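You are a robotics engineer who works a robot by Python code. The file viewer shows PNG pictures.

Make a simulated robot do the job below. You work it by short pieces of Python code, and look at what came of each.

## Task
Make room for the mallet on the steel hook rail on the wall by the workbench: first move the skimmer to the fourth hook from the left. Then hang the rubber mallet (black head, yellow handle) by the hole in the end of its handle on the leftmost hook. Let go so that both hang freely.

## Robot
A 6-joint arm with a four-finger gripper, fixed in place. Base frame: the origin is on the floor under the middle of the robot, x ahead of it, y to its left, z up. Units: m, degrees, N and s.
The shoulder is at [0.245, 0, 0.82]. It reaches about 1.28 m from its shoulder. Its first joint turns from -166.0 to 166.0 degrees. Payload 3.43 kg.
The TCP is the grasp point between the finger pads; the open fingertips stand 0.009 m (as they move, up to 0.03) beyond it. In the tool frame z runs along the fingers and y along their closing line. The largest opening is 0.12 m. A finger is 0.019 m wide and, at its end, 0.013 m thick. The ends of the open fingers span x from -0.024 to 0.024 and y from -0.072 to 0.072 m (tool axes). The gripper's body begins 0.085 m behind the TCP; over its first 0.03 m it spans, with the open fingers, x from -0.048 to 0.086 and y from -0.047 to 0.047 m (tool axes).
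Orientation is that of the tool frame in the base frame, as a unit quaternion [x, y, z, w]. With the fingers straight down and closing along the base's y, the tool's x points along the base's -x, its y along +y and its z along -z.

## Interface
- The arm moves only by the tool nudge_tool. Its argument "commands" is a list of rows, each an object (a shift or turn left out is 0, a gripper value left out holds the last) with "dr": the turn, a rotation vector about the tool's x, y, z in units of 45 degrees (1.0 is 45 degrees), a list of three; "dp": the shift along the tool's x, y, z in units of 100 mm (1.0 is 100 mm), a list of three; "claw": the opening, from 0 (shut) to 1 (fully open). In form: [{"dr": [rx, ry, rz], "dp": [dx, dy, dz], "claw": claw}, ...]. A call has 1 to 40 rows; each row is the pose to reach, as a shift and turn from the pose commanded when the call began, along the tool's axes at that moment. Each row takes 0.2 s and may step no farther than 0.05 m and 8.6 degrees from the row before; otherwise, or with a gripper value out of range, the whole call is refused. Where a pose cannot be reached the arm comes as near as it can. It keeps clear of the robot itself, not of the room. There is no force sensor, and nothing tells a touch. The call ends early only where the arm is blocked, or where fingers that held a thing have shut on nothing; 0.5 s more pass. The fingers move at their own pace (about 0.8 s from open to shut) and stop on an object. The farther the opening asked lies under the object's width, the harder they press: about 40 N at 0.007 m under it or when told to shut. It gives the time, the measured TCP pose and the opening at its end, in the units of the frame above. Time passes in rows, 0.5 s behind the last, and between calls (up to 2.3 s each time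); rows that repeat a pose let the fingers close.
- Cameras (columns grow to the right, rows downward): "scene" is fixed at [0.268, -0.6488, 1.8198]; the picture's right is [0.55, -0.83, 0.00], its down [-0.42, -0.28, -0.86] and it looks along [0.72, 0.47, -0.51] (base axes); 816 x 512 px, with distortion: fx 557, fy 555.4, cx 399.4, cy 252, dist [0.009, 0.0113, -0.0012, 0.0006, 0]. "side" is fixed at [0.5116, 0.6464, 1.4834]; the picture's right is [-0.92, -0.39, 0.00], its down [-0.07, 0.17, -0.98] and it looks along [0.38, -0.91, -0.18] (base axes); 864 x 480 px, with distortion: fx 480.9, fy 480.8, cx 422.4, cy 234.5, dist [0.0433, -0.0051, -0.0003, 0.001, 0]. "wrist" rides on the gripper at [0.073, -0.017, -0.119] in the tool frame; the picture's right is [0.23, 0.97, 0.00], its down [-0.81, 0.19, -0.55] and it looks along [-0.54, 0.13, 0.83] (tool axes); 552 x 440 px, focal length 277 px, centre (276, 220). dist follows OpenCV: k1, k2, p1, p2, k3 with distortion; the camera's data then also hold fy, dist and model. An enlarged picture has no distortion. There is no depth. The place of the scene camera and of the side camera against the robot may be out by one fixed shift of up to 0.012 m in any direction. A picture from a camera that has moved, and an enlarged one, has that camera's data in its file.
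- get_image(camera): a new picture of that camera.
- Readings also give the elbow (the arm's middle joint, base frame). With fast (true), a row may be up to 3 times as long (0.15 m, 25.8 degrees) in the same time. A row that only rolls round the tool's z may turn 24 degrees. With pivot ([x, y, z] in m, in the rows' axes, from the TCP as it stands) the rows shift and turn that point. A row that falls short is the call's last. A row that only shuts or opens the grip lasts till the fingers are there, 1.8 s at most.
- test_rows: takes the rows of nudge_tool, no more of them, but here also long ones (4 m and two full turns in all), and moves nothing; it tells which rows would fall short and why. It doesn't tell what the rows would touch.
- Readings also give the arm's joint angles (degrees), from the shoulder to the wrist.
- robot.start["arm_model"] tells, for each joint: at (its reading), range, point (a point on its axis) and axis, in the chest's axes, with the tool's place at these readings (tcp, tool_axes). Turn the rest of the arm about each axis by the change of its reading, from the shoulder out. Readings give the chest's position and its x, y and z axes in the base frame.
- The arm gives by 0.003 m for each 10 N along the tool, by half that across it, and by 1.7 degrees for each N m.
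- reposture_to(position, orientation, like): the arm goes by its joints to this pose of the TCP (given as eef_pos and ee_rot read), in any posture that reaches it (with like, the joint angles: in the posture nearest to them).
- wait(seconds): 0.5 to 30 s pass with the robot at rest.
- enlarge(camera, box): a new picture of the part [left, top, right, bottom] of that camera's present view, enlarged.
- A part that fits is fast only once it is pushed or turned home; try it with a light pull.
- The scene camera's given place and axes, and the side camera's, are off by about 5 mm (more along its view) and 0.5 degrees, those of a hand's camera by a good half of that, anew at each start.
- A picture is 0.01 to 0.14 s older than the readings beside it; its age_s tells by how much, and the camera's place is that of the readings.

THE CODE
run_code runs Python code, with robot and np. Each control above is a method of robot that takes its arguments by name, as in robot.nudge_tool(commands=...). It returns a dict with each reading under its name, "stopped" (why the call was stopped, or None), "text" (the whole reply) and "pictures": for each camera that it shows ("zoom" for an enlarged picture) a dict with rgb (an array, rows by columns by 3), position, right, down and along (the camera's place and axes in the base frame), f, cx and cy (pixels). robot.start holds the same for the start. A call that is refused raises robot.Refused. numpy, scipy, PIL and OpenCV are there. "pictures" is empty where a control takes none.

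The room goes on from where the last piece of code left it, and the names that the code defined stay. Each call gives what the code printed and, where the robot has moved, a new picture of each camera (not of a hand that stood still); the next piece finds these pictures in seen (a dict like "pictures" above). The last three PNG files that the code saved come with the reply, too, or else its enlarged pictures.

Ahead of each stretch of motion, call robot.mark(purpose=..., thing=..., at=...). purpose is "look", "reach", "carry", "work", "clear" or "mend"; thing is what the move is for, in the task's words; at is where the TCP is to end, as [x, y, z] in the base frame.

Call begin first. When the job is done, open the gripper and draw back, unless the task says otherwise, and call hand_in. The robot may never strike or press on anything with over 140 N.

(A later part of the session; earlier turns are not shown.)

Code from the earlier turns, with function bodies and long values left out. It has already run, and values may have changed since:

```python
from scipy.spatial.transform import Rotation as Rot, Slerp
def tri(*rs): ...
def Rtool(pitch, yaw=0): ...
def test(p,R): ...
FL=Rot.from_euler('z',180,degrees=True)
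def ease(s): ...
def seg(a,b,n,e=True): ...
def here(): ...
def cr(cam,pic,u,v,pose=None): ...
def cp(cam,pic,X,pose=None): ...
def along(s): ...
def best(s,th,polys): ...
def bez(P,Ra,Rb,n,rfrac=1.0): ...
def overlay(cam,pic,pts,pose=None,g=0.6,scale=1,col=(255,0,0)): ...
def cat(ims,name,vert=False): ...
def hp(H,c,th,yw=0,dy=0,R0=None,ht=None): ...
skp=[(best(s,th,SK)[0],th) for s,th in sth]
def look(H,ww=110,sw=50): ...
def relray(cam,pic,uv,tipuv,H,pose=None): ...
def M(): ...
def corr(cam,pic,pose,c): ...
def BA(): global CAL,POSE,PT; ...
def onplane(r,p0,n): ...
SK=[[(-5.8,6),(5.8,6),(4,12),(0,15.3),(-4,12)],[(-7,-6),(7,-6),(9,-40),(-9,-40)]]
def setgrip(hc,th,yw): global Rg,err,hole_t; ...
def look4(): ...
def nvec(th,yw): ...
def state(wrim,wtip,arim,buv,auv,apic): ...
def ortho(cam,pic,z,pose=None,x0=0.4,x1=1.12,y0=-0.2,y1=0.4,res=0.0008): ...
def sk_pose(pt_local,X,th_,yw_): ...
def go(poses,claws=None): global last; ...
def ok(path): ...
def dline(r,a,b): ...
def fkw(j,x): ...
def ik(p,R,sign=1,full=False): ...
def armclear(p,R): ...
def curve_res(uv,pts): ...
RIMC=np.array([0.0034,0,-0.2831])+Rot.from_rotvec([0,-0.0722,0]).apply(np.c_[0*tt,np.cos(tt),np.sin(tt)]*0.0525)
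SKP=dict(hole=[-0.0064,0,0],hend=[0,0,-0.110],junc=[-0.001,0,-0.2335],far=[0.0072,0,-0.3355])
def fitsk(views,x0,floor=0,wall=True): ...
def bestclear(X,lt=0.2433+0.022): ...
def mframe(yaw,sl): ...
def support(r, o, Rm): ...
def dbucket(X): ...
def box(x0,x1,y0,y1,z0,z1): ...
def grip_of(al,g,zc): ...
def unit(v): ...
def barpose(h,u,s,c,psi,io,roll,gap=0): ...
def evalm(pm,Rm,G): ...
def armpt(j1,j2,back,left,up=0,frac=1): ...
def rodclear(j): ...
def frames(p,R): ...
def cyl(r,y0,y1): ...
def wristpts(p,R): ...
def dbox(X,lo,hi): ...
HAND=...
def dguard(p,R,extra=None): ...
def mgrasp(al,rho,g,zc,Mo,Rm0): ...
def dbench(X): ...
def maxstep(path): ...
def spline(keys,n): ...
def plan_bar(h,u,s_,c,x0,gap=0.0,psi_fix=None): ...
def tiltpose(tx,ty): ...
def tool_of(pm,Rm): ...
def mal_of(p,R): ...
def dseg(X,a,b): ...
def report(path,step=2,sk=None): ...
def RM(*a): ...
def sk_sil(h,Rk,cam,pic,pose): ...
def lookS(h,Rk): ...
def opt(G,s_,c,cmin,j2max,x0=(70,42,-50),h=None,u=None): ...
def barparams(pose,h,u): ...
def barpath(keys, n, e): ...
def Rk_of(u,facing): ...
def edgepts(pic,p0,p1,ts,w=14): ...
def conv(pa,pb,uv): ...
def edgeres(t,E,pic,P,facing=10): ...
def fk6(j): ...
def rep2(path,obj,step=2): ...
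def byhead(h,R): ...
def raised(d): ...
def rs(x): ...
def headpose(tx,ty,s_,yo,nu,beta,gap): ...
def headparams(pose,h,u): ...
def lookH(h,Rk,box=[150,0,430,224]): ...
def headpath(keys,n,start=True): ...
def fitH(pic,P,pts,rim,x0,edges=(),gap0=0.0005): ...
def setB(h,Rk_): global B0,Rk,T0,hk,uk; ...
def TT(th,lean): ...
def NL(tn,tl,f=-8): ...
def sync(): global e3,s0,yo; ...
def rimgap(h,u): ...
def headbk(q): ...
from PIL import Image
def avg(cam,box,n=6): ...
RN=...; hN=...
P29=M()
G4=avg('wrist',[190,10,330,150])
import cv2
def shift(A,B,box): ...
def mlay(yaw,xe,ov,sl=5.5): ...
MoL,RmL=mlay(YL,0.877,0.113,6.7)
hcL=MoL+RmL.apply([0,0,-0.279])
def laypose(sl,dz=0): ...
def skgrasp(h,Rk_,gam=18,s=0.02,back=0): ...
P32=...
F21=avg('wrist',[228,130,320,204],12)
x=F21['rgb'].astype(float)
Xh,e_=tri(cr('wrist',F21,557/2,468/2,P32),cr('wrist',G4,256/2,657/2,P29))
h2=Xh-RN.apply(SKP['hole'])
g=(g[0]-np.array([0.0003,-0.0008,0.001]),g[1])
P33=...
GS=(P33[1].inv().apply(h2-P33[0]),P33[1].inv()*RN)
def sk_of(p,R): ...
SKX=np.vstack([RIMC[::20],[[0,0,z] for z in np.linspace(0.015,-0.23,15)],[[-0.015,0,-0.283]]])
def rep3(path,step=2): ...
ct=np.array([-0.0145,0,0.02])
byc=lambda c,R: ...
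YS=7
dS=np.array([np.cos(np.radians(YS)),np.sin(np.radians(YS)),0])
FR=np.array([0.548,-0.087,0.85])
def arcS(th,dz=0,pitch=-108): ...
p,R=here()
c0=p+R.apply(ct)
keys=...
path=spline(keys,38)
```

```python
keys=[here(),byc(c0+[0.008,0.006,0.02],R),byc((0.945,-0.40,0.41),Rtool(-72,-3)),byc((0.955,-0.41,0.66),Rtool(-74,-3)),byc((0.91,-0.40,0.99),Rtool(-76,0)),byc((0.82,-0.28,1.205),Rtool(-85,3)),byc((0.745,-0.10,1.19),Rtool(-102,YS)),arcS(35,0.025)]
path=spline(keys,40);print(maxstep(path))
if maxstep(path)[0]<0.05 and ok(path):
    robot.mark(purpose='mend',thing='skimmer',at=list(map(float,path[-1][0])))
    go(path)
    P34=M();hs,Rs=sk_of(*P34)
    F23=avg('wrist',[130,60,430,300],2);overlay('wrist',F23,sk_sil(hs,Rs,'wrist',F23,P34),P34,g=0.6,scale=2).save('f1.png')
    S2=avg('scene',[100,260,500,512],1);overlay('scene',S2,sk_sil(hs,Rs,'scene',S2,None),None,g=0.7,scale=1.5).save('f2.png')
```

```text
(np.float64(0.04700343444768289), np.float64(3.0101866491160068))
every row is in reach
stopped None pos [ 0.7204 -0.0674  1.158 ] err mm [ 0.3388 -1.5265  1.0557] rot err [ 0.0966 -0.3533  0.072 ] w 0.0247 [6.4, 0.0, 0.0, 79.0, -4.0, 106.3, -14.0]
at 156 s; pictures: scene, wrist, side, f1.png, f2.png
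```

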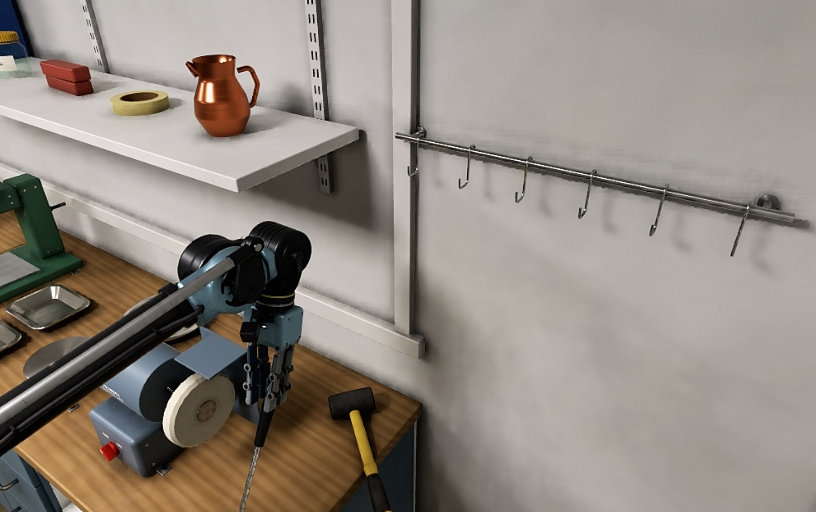

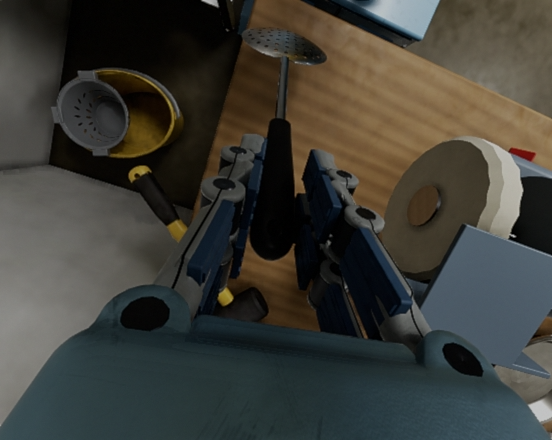

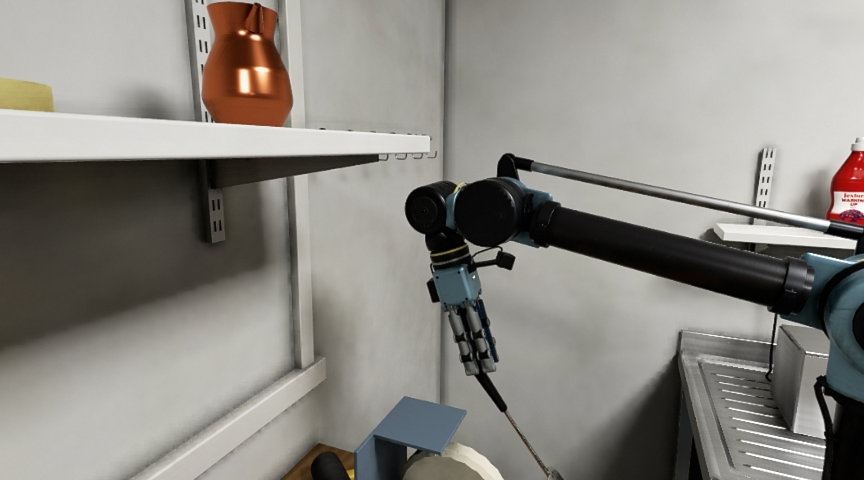

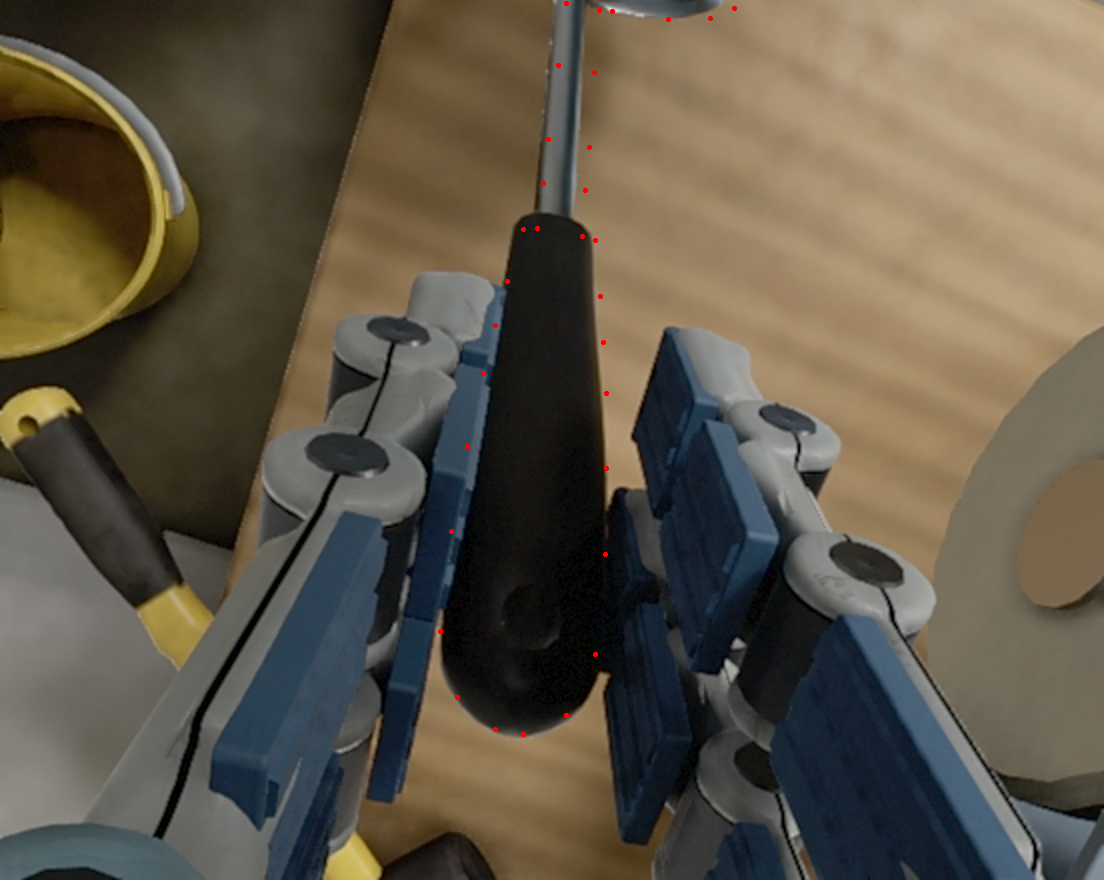

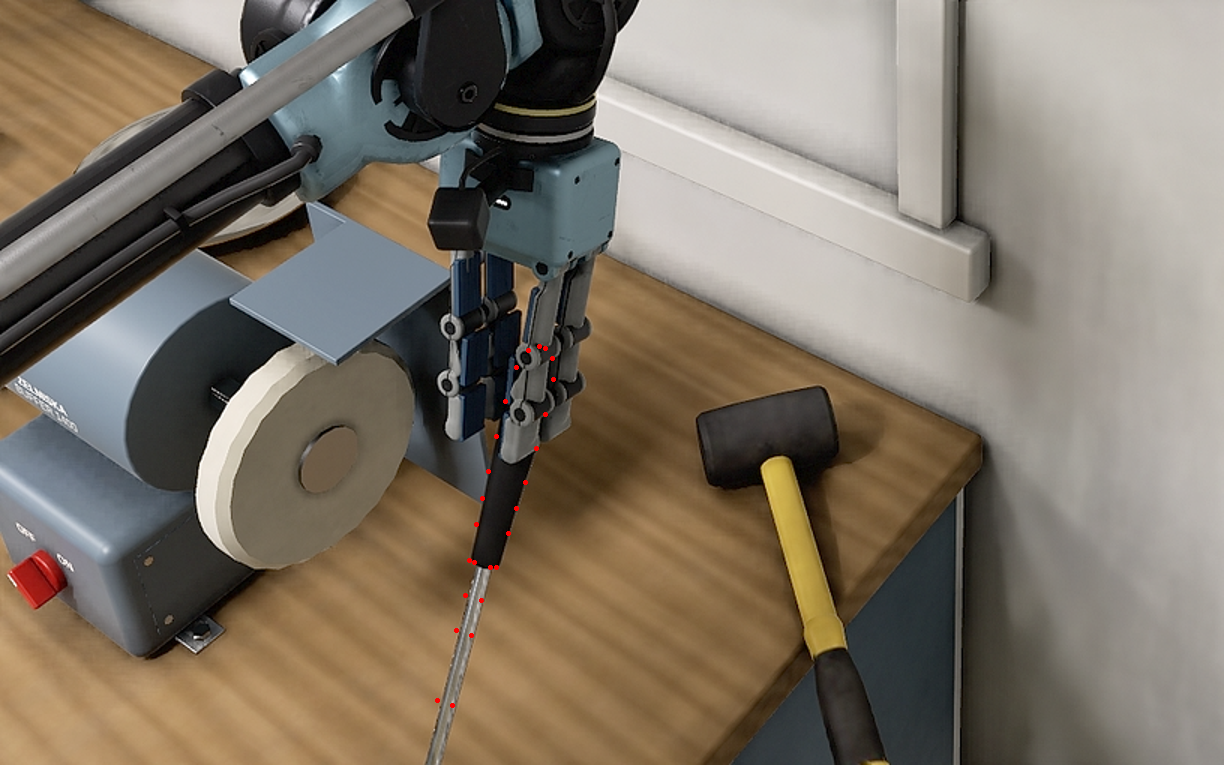

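```python
n=16;path=[]
for i in range(1,n+1):
    s=0.5*i/n+0.5*ease(i/n);path.append(arcS(35+43*s,0.025*max(0,1-i/5)**1.5))
rep3(path,4);print(maxstep(path))
if ok(path):
    robot.mark(purpose='mend',thing='skimmer',at=list(map(float,arcS(87)[0])))
    go(path)
    P35=M()
    S2=avg('scene',[180,360,420,512],1)
    c=P35[0]+P35[1].apply(ct);Rs=mframe(YS,78-90);hs=c+Rs.apply([0,0,0.0205])
    overlay('scene',S2,sk_sil(hs,Rs,'scene',S2,None),None,g=0.7,scale=1.5).save('f2.png')
    F24=avg('wrist',[130,60,430,300],2);overlay('wrist',F24,sk_sil(hs,Rs,'wrist',F24,P35),P35,g=0.6,scale=2).save('f1.png')
```

```text
[ 0.7569 -0.0613  1.1037] [  5.2   3.5  86.2  -3.9 106.8 -12.8  70.6] arm 239 473 rod 325 bench 0 217 wall 226 bucket 606 mallet 211 240 guard 81 tilt 35
[ 0.8016 -0.0559  1.0476] [  4.3   8.6  92.8  -3.6 106.9 -11.9  69.8] arm 234 430 rod 313 bench 0 161 wall 182 bucket 551 mallet 175 173 guard 74 tilt 35
[ 0.8333 -0.052   0.9852] [  3.8  13.1 100.   -3.4 106.9 -11.3  68.4] arm 228 367 rod 302 bench 0 99 wall 151 bucket 496 mallet 124 108 guard 72 tilt 35
[ 0.8468 -0.0503  0.9391] [  3.6  15.8 105.3  -3.3 106.9 -11.   66.9] arm 223 321 rod 296 bench 0 53 wall 138 bucket 457 mallet 94 69 guard 54 tilt 35
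(np.float64(0.018438012305203772), np.float64(0.0))
every row is in reach
stopped None pos [ 0.8479 -0.0523  0.9416] err mm [ 1.148  -1.9821  2.502 ] rot err [-0.0341  0.2238  0.2043] w 0.0247 [3.6, 15.9, 0.0, 105.0, -3.5, 107.1, -11.3]
at 160 s; pictures: scene, wrist, side, f2.png, f1.png
```

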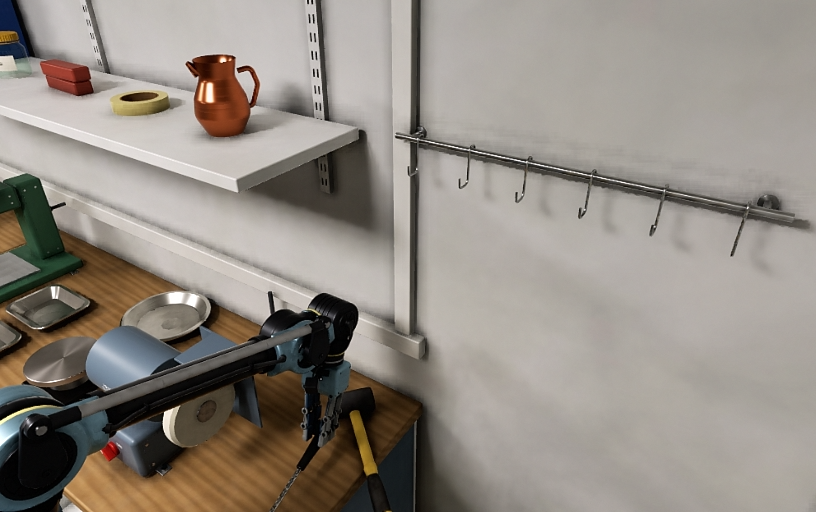

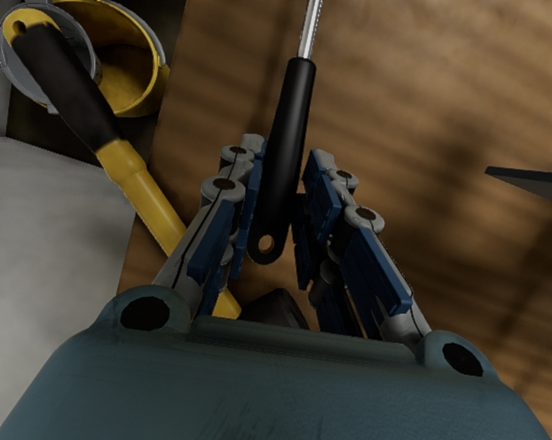

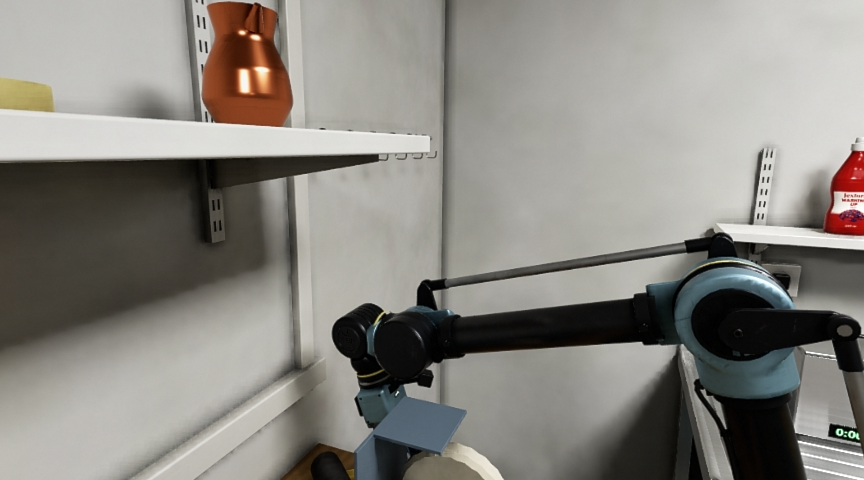

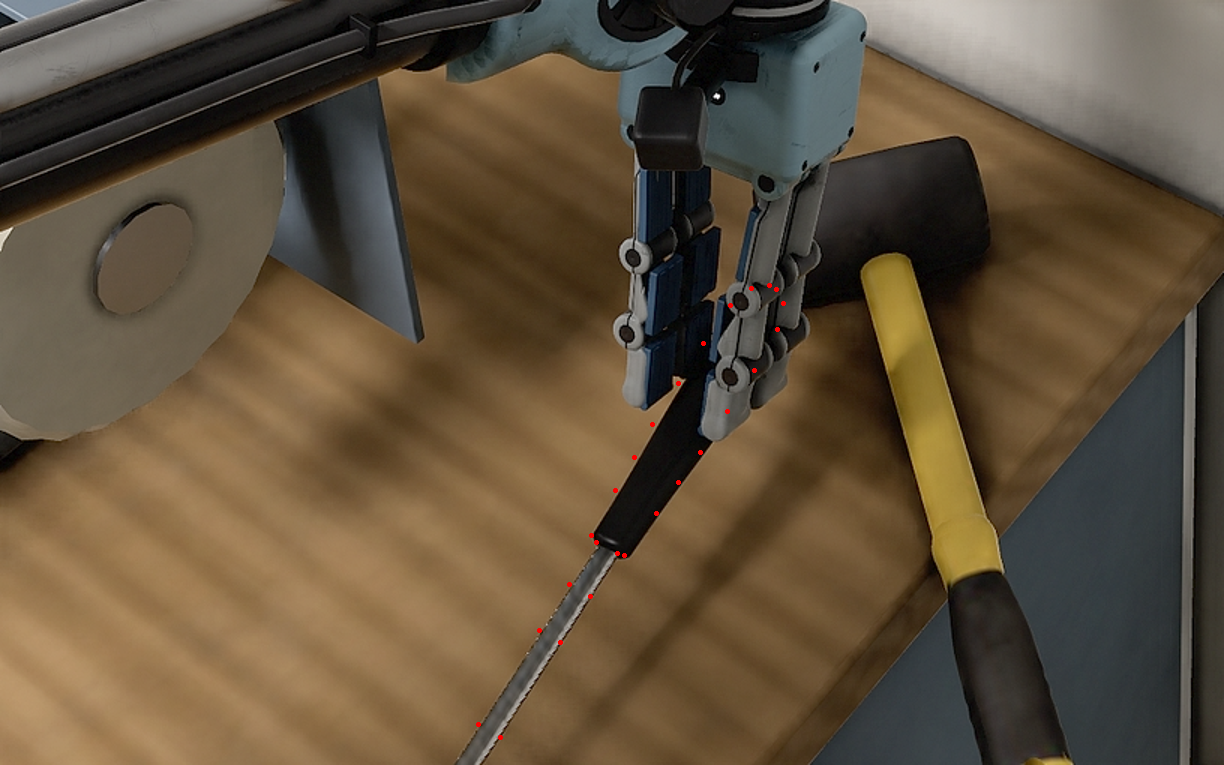

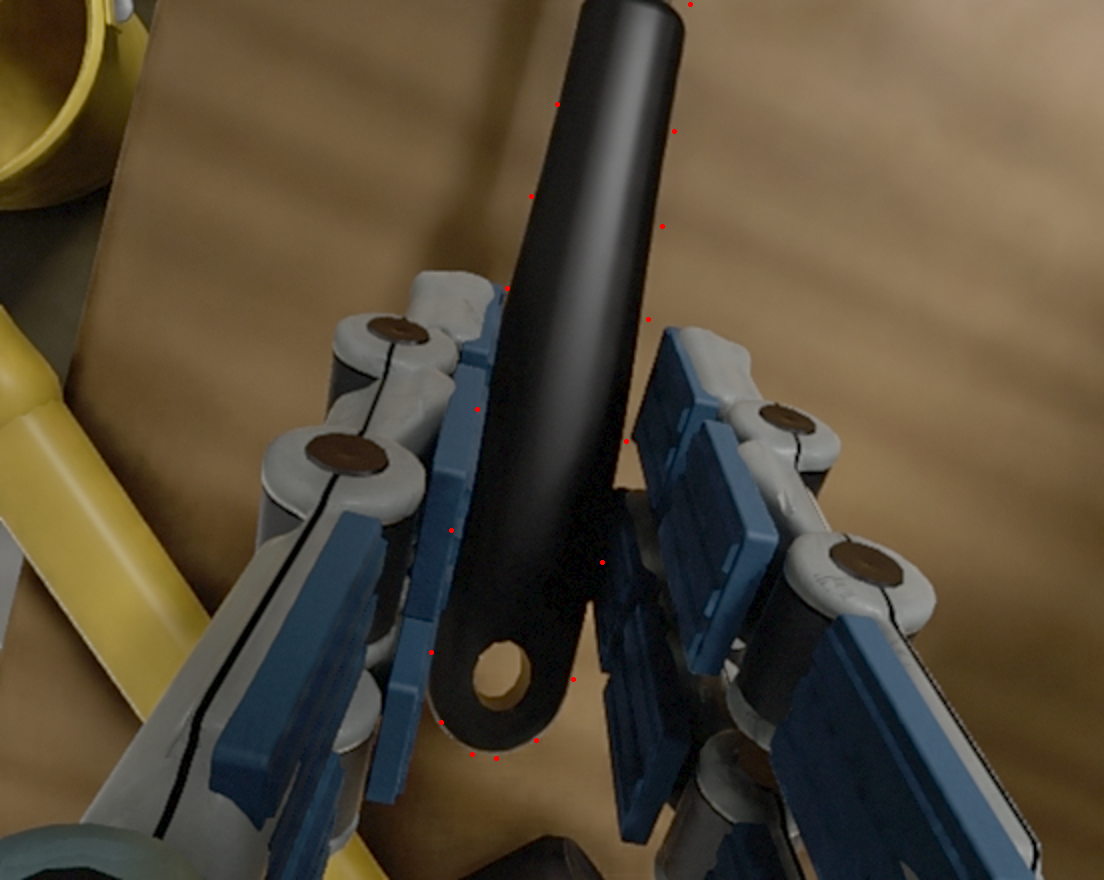

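```python
def skgrip(al,s,hgt=0.0075):
    # tool pose in skimmer frame; lowest finger corner hgt below the axis
    R=Rtool(al)*FL;corner=np.array([-0.024,0,0.029])
    return np.array([hgt,0,-s])-R.apply(corner),R
def tool_sk(G,h,Rs): return h+Rs.apply(G[0]),Rs*G[1]
for al in (45,50,55):
  for s in (0.135,0.155):
    for yw in (-12,-20):
        G=skgrip(al,s)
        print(al,s,yw,[ (th,ik(*tool_sk(G,PT['H4']+[0,0,dz],mframe(yw,th-90)))[[2,6]]) for th,dz in ((80,0.012),(74,0.012))],ik(*tool_sk(G,PT['H4']+[0,0,0.012],mframe(yw,-14)))[3:6],ik(*tool_sk(G,PT['H4']+[0.015,0,-0.02],mframe(yw,-90))))
print(SK,skp)
```

```text
45 0.135 -12 [(80, array([29.9, 94.4])), (74, array([46.7, 90.6]))] [ 40.8  41.7 131.1] [ 35.   22.4 106.9 159.3  50.   30.6  69.7]
45 0.135 -20 [(80, array([35.3, 93.4])), (74, array([47.9, 89.6]))] [ 27.4  34.6 148.1] [ 32.8  21.4 107.3 168.   47.   17.6  68.9]
45 0.155 -12 [(80, array([36.9, 93.2])), (74, array([49. , 89.3]))] [ 41.6  42.4 129.9] [ 35.   23.1 109.3 159.3  50.   30.6  68.8]
45 0.155 -20 [(80, array([39.7, 92.2])), (74, array([49.9, 88.3]))] [ 28.2  34.9 147.1] [ 32.8  22.2 109.7 168.1  47.   17.6  68. ]
50 0.135 -12 [(80, array([42. , 92.1])), (74, array([51.8, 88.3]))] [ 47.4  39.1 125.7] [ 34.5  24.6 108.2 162.8  54.2  28.1  70.2]
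50 0.135 -20 [(80, array([43.8, 91.1])), (74, array([52.5, 87.3]))] [ 33.2  30.7 143. ] [ 32.5  23.8 108.6 170.2  51.8  16.   69.5]
50 0.155 -12 [(80, array([44.6, 90.9])), (74, array([53.4, 87. ]))] [ 48.3  39.8 124.6] [ 34.5  25.4 110.5 162.8  54.2  28.1  69.3]
50 0.155 -20 [(80, array([45.8, 89.9])), (74, array([53.9, 85.9]))] [ 34.1  31.1 141.9] [ 32.5  24.6 110.9 170.2  51.8  16.   68.6]
55 0.135 -12 [(80, array([48.1, 89.8])), (74, array([56., 86.]))] [ 54.7  36.8 119.7] [ 33.9  27.  109.1 165.9  58.5  26.   71. ]
55 0.135 -20 [(80, array([49.1, 88.8])), (74, array([56.5, 84.9]))] [ 40.4  27.1 136.5] [ 32.2  26.3 109.5 172.   56.5  14.7  70.4]
55 0.155 -12 [(80, array([49.7, 88.6])), (74, array([57.4, 84.7]))] [ 55.5  37.7 118.7] [ 33.9  27.9 111.4 165.9  58.5  26.   70.2]
55 0.155 -20 [(80, array([50.4, 87.5])), (74, array([57.6, 83.5]))] [ 41.4  27.5 135.4] [ 32.2  27.1 111.8 172.1  56.5  14.7  69.6]
[[(-5.8, 6), (5.8, 6), (4, 12), (0, 15.3), (-4, 12)], [(-7, -6), (7, -6), (9, -40), (-9, -40)]] [(array([ 14.8628, -19.    ]), 1), (array([ 12.8628, -18.9   ]), 4), (array([ 10.8628, -18.7   ]), 9), (array([  9.3628, -18.4   ]), 14), (array([  7.9919, -17.9362]), 20), (array([  6.967, -17.323]), 26), (array([  6.0148, -16.7711]), 32), (array([  5.1098, -16.0586]), 38), (array([  4.1678, -15.2019]), 44), (array([  3.2441, -14.3254]), 50), (array([  2.5175, -13.3566]), 56), (array([  1.86  , -12.2959]), 62), (array([  1.2692, -11.0369]), 67), (array([ 0.8, -9.5]), 71), (array([ 0.3, -7. ]), 73), (array([-0.5, -4. ]), 73)]
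at 160 s; pictures: none, as the robot has not moved
```

```python
hS=FR+0.3355*dS+[0,0,0.0088];RS=mframe(YS,-0.3)
for al,s in ((50,0.15),(48,0.148),(45,0.15)):
    g=tool_sk(skgrip(al,s),hS,RS);print(al,s,g[0],ik(*g),test(*g))
G=skgrip(49,0.148);g=tool_sk(G,hS,RS);pre=(g[0]+[-0.005,0,0.03],g[1])
dn=[arcS(78+9.7*(0.5*i/6+0.5*ease(i/6))) for i in range(1,7)]
e=dn[-1];print(e[0]+e[1].apply([-0.024,0,0.029]))
rz=lambda a_:Rot.from_euler('z',a_,degrees=True)
keys=[e,(e[0]+[0,0,0.03],e[1]),(np.array([0.825,-0.09,0.95]),Rtool(-98,YS)*rz(35)),(np.array([0.78,-0.115,0.96]),Rtool(-76,YS)*rz(100)),(np.array([0.725,-0.08,0.945]),Rtool(-49,YS)*rz(168)),pre]
path=spline(keys,30);rep2(path,(MoL,hcL),2);print(maxstep(dn+path));ok(dn+path)
```

```text
50 0.15 [ 0.7252 -0.0652  0.8875] [ 17.4 -21.3 122.   27.   44.9 144.1  30.1] every row is in reach
48 0.148 [ 0.7285 -0.0648  0.8877] [ 16.7 -20.7 121.2  24.8  46.2 146.1  31.1] every row is in reach
45 0.15 [ 0.7285 -0.0648  0.888 ] [ 16.1 -20.3 119.9  22.1  48.5 148.4  32.4] every row is in reach
[ 0.8671 -0.0478  0.8512]
[ 0.8533 -0.0495  0.9154] [  3.5  17.4 108.   -3.3 106.9 -10.9  66.2] arm 220 298 rod 292 bench 29 wall 131 bucket 659 obj 42 guard 51
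[ 0.8501 -0.055   0.93  ] [  4.1  16.  106.3  -3.  105.8  -7.5  66.4] arm 223 314 rod 295 bench 43 wall 138 bucket 669 obj 51 guard 58
[ 0.84   -0.0709  0.9418] [  6.   13.  105.1  -2.4 102.3   3.3  65.3] arm 228 329 rod 300 bench 55 wall 162 bucket 673 obj 64 guard 74
[ 0.8271 -0.0881  0.9492] [  7.9   9.3 104.5  -2.1  97.7  17.4  63.5] arm 233 340 rod 307 bench 64 wall 192 bucket 674 obj 78 guard 90
[ 0.8165 -0.097   0.9532] [  9.3   6.2 104.2  -1.2  93.5  30.1  61.8] arm 237 347 rod 312 bench 70 wall 217 bucket 674 obj 79 guard 88
[ 0.8058 -0.1052  0.9565] [ 11.1   2.4 104.    0.5  88.   44.8  59.5] arm 240 350 rod 319 bench 75 wall 238 bucket 674 obj 81 guard 79
[ 0.7948 -0.1116  0.9588] [ 12.8  -1.6 104.1   2.5  82.1  60.3  56.9] arm 243 351 rod 326 bench 74 wall 248 bucket 672 obj 86 guard 74
[ 0.7833 -0.1148  0.9599] [ 14.4  -5.1 104.3   4.7  77.2  74.3  54.5] arm 243 348 rod 332 bench 72 wall 263 bucket 671 obj 93 guard 76
[ 0.77   -0.1134  0.9596] [ 16.1  -8.3 104.6   8.1  73.8  86.3  52.1] arm 243 343 rod 336 bench 67 wall 271 bucket 671 obj 99 guard 71
[ 0.7544 -0.107   0.9577] [ 17.6 -12.3 105.3  12.2  69.3 100.1  48.9] arm 243 332 rod 342 bench 62 wall 284 bucket 674 obj 108 guard 69
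[ 0.7402 -0.0981  0.9544] [ 18.5 -16.6 106.1  15.9  64.  114.   45.3] arm 243 317 rod 350 bench 58 wall 300 bucket 677 obj 118 guard 72
[ 0.73   -0.0887  0.9501] [ 18.5 -20.4 107.2  18.6  58.3 126.3  41.8] arm 243 299 rod 357 bench 54 wall 314 bucket 673 obj 129 guard 77
[ 0.7251 -0.0803  0.9452] [ 18.  -23.1 108.6  20.5  53.  135.7  38.7] arm 243 281 rod 363 bench 52 wall 324 bucket 667 obj 135 guard 83
[ 0.7234 -0.0722  0.9327] [ 17.6 -24.3 111.7  23.2  48.9 141.4  35.6] arm 243 258 rod 366 bench 42 wall 329 bucket 656 obj 134 guard 87
[ 0.7229 -0.0649  0.9176] [ 17.3 -24.3 115.5  26.1  45.6 144.8  32.7] arm 243 234 rod 367 bench 29 wall 332 bucket 643 obj 130 guard 87
(np.float64(0.015492711861683772), np.float64(9.292317812185788))
every row is in reach
at 160 s; pictures: scene, wrist, side
```

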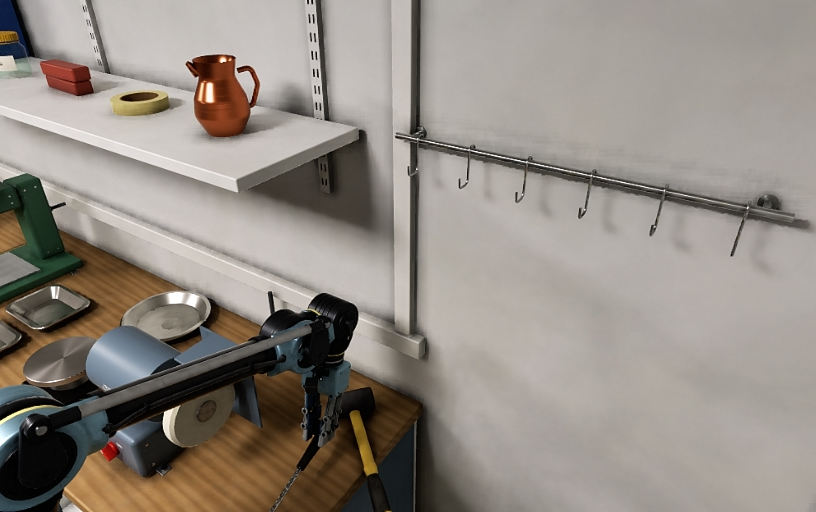

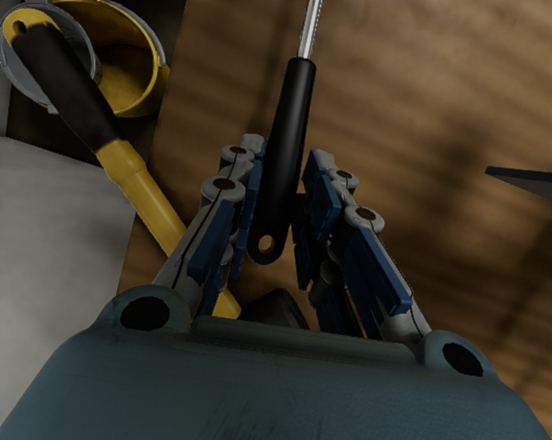

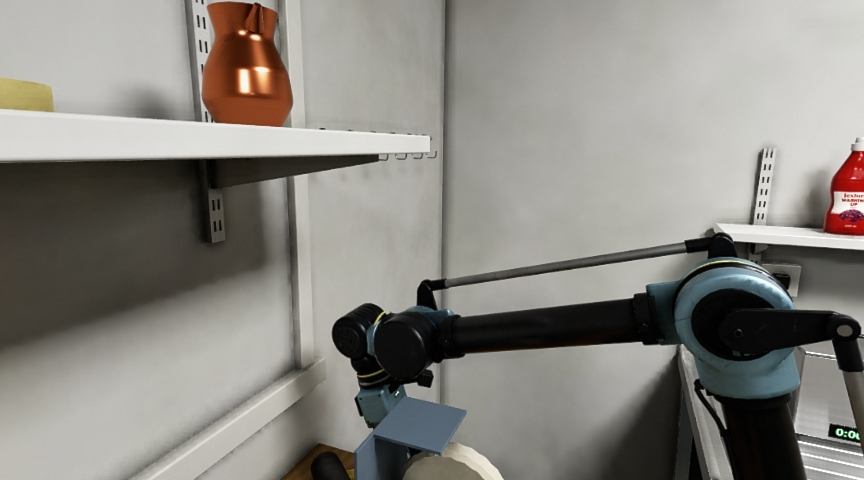

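```python
robot.mark(purpose='mend',thing='skimmer',at=list(map(float,e[0])))
go(dn+[e],[None]*6+[0.36])
P36=M()
S3=avg('scene',[275,435,375,498],2)
cs=[P36[0]+P36[1].apply([x,y,0.029]) for x in (-0.024,-0.005,0.005,0.024) for y in (-0.0216,0.0216)]
overlay('scene',S3,cs,None,g=0.6,scale=1.5).save('f2.png');print(np.array(cs))
F25=avg('wrist',[130,60,430,300],2);overlay('wrist',F25,sk_sil(hS,RS,'wrist',F25,P36)+cs,P36,g=0.6,scale=2).save('f1.png')
```

```text
stopped None pos [ 0.8543 -0.0507  0.8877] err mm [ 0.9572 -1.1914  1.5365] rot err [0.4147 0.0064 0.015 ] w 0.0434 [3.7, 18.6, 0.0, 111.4, -3.1, 106.9, -11.3]
[[ 0.8707 -0.0702  0.8526]
 [ 0.8654 -0.0273  0.8529]
 [ 0.8528 -0.0724  0.8584]
 [ 0.8475 -0.0296  0.8587]
 [ 0.8433 -0.0736  0.8615]
 [ 0.838  -0.0307  0.8618]
 [ 0.8254 -0.0759  0.8674]
 [ 0.8201 -0.033   0.8677]]
at 161 s; pictures: scene, wrist, side, f2.png, f1.png
```

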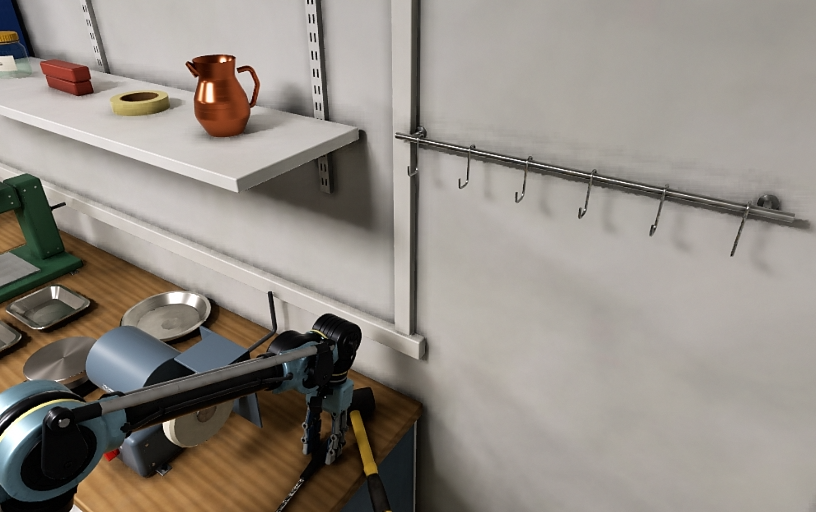

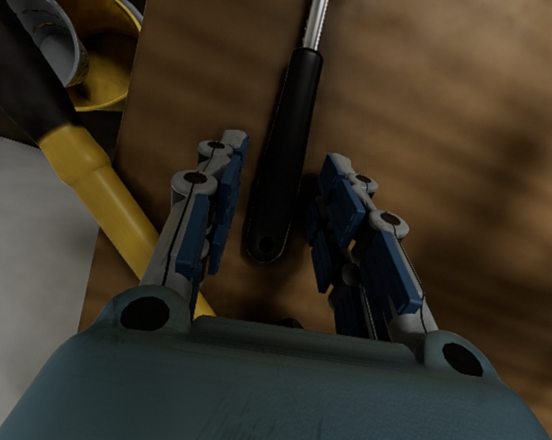

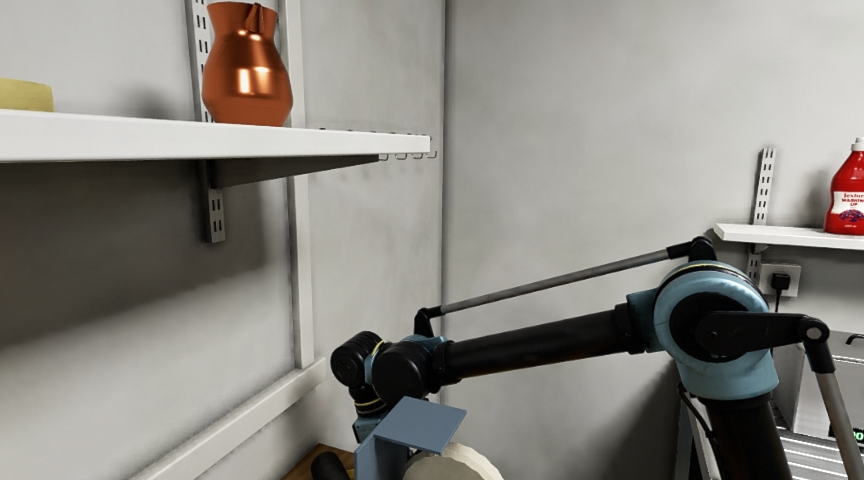

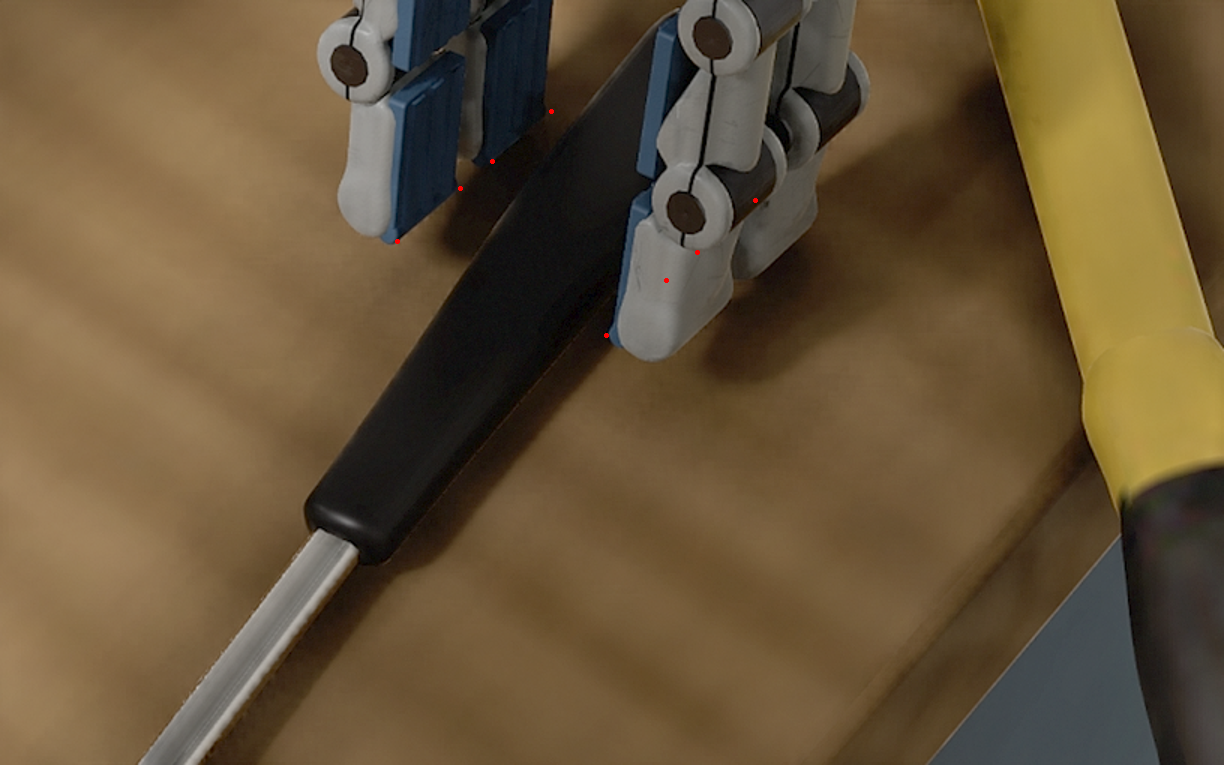

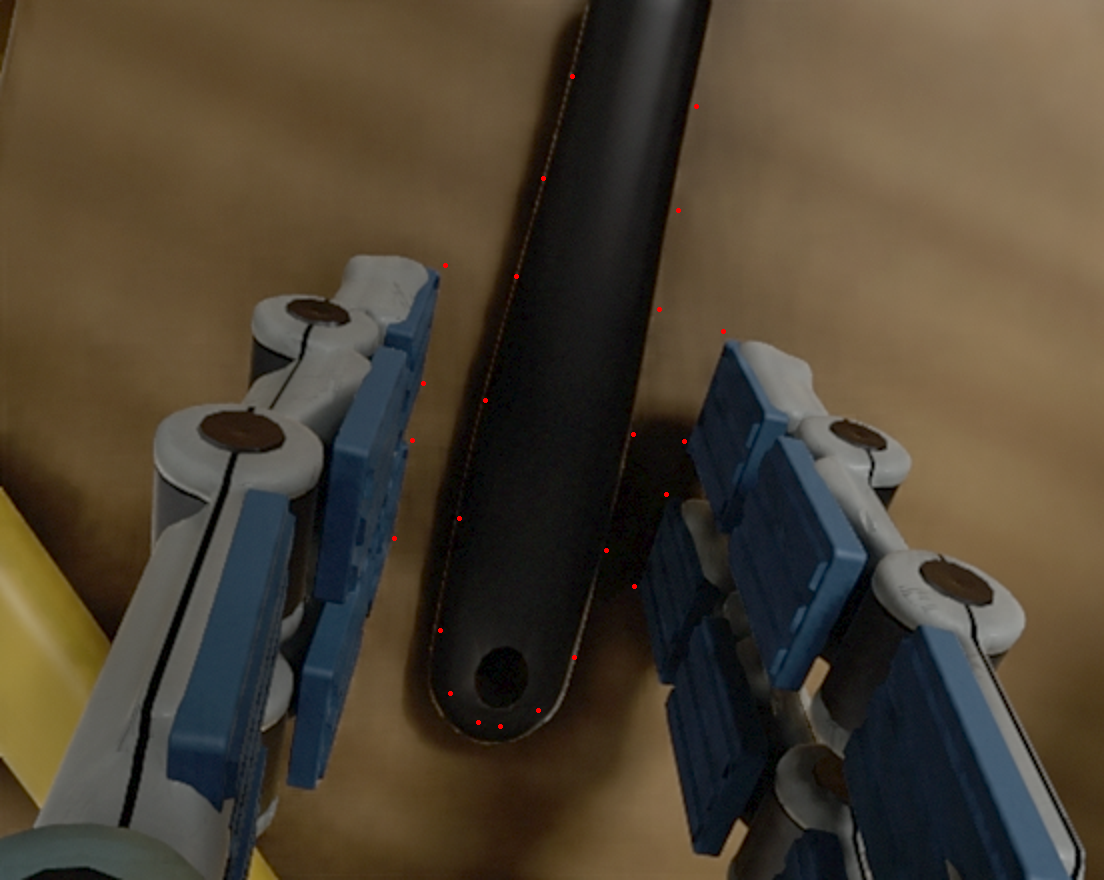

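```python
path=spline(keys,34);print(maxstep(path))
if ok(path):
    robot.mark(purpose='mend',thing='skimmer',at=list(map(float,g[0])))
    go(path,[0.36]*10+[0.25]*24)
    P37=M()
    S4=avg('scene',[250,440,365,512],2)
    cs=[P37[0]+P37[1].apply([x,y,0.029]) for x in (-0.024,-0.005,0.005,0.024) for y in (-0.015,0.015)]
    overlay('scene',S4,cs+sk_sil(hS,RS,'scene',S4,None),None,g=0.6,scale=1.5).save('f2.png')
    F26=avg('wrist',[150,0,430,224],2);overlay('wrist',F26,sk_sil(hS,RS,'wrist',F26,P37)+cs,P37,g=0.6,scale=2).save('f1.png')
```

```text
(np.float64(0.013568266747624014), np.float64(8.217056334293943))
every row is in reach
stopped None pos [ 0.7241 -0.066   0.9186] err mm [ 1.2449 -1.0834  0.9687] rot err [ 0.0215  0.0237 -0.1745] w 0.0304 [17.4, -24.0, 0.0, 115.5, 26.1, 45.6, 144.9]
at 169 s; pictures: scene, wrist, side, f2.png, f1.png
```

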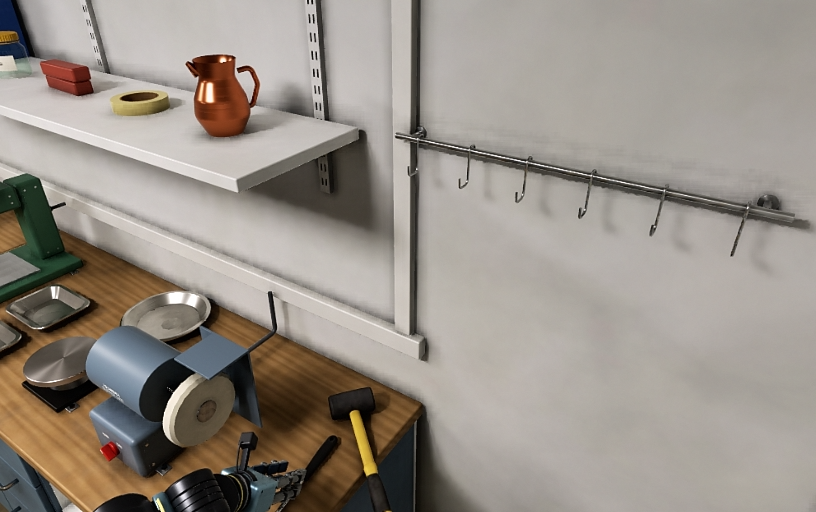

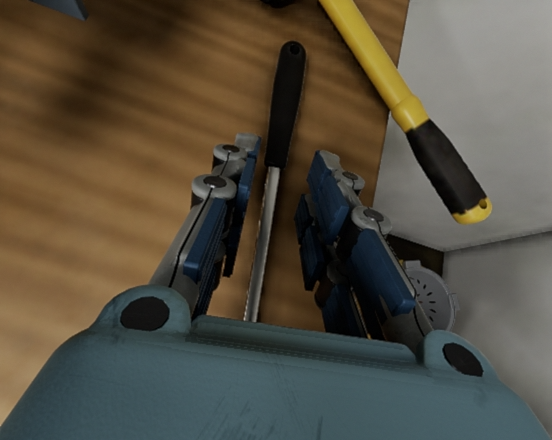

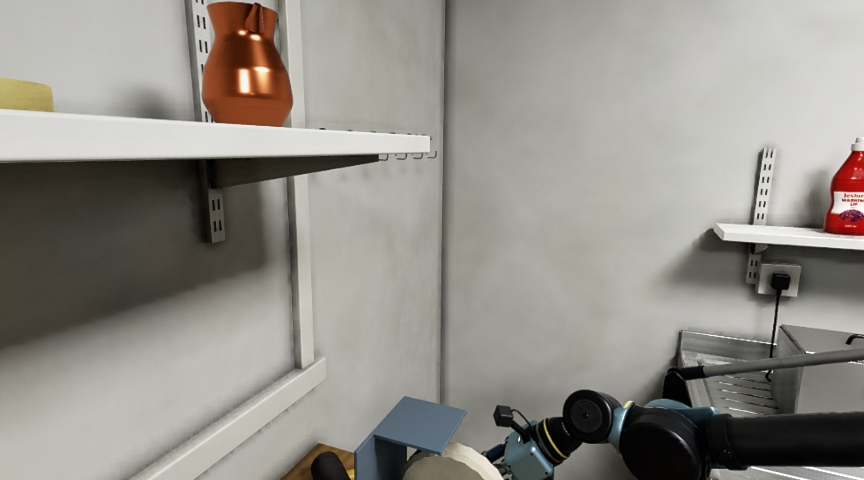

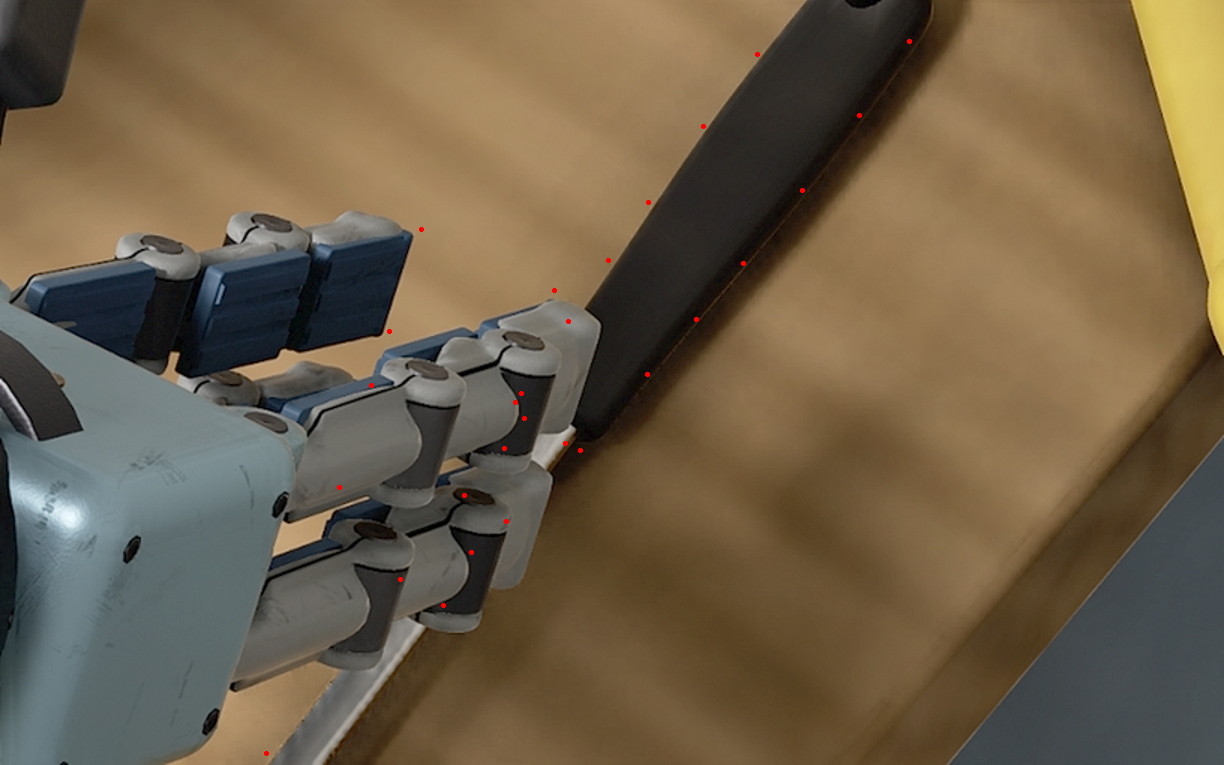

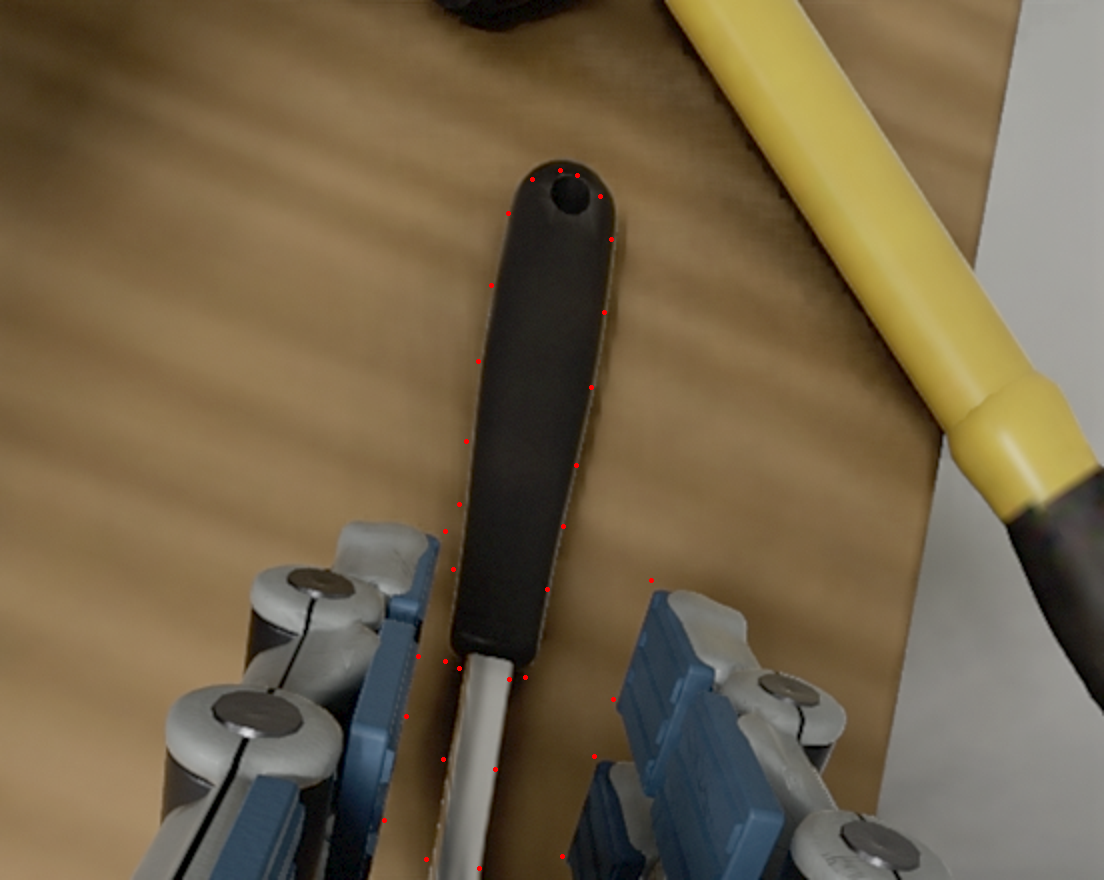

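```python
print('hole',tri(cr('wrist',F25,501/2,677/2,P36),cr('wrist',F26,570/2,195/2,P37)))
print('L',tri(cr('scene',S3,317/1.5,529/1.5),cr('wrist',F26,467/2,655/2,P37)))
print('R',tri(cr('scene',S3,357/1.5,546/1.5),cr('wrist',F26,513/2,662/2,P37)))
F27=avg('wrist',[170,150,390,326],3);overlay('wrist',F27,sk_sil(hS,RS,'wrist',F27,P37),P37,g=0.6,scale=2).save('f1.png')
print('pad corners (tool frame)',[P37[1].inv().apply(tri(cr('scene',S4,a_[0]/1.5,a_[1]/1.5),cr('wrist',F26,b_[0]/2,b_[1]/2,P37))[0]-P37[0]) for a_,b_ in [((412,235),(439,541))]])
```

```text
hole (array([ 0.8855, -0.0461,  0.8631]), [6.194085476543132e-05, 6.194085476545311e-05])
L (array([ 0.7739, -0.0552,  0.8576]), [0.0001497260355000113, 0.00014972603550020177])
R (array([ 0.7745, -0.0641,  0.8594]), [8.594330713449362e-05, 8.59433071347926e-05])
pad corners (tool frame) [array([ 0.023 , -0.0156,  0.0272])]
at 169 s; pictures: f1.png
```

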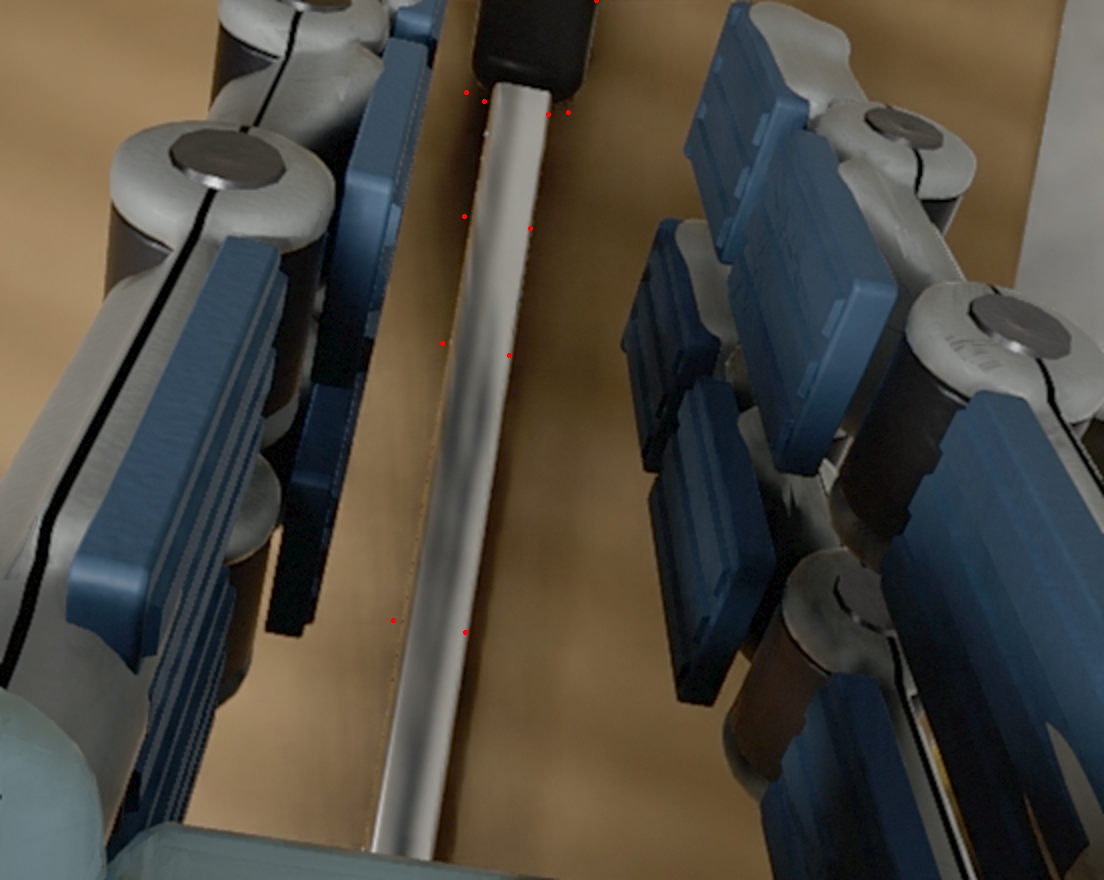

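```python
hS=np.array([0.8855,-0.0461,0.8567]);RS=mframe(YS,0)
Rg_=RS*Rtool(49)*FL;cn=hS-0.15*dS;cn[2]=0.8502
g=(cn-Rg_.apply([-0.0235,0,0.028])-np.array([0.001,-0.0011,0.0013]),Rg_);print(g[0])
robot.mark(purpose='reach',thing='skimmer',at=list(map(float,g[0])))
go(seg(here(),g,6)+[g],[0.25,0.22,0.2,0.2,0.2,0.2,0])
P38=M()
S5=avg('scene',[250,440,365,512],2);overlay('scene',S5,[],None,g=0.6,scale=1.5).save('f2.png')
F28=avg('wrist',[130,0,460,264],2);overlay('wrist',F28,sk_sil(hS,RS,'wrist',F28,P38),P38,g=0.6,scale=2).save('f1.png')
```

```text
[ 0.7299 -0.064   0.885 ]
stopped None pos [ 0.7316 -0.0649  0.8867] err mm [ 1.6538 -0.9232  1.6947] rot err [ 0.0576 -0.2741 -0.1746] w 0.0092 [16.8, -20.2, 0.0, 122.2, 25.6, 45.3, 145.7]
at 171 s; pictures: scene, wrist, side, f2.png, f1.png
```

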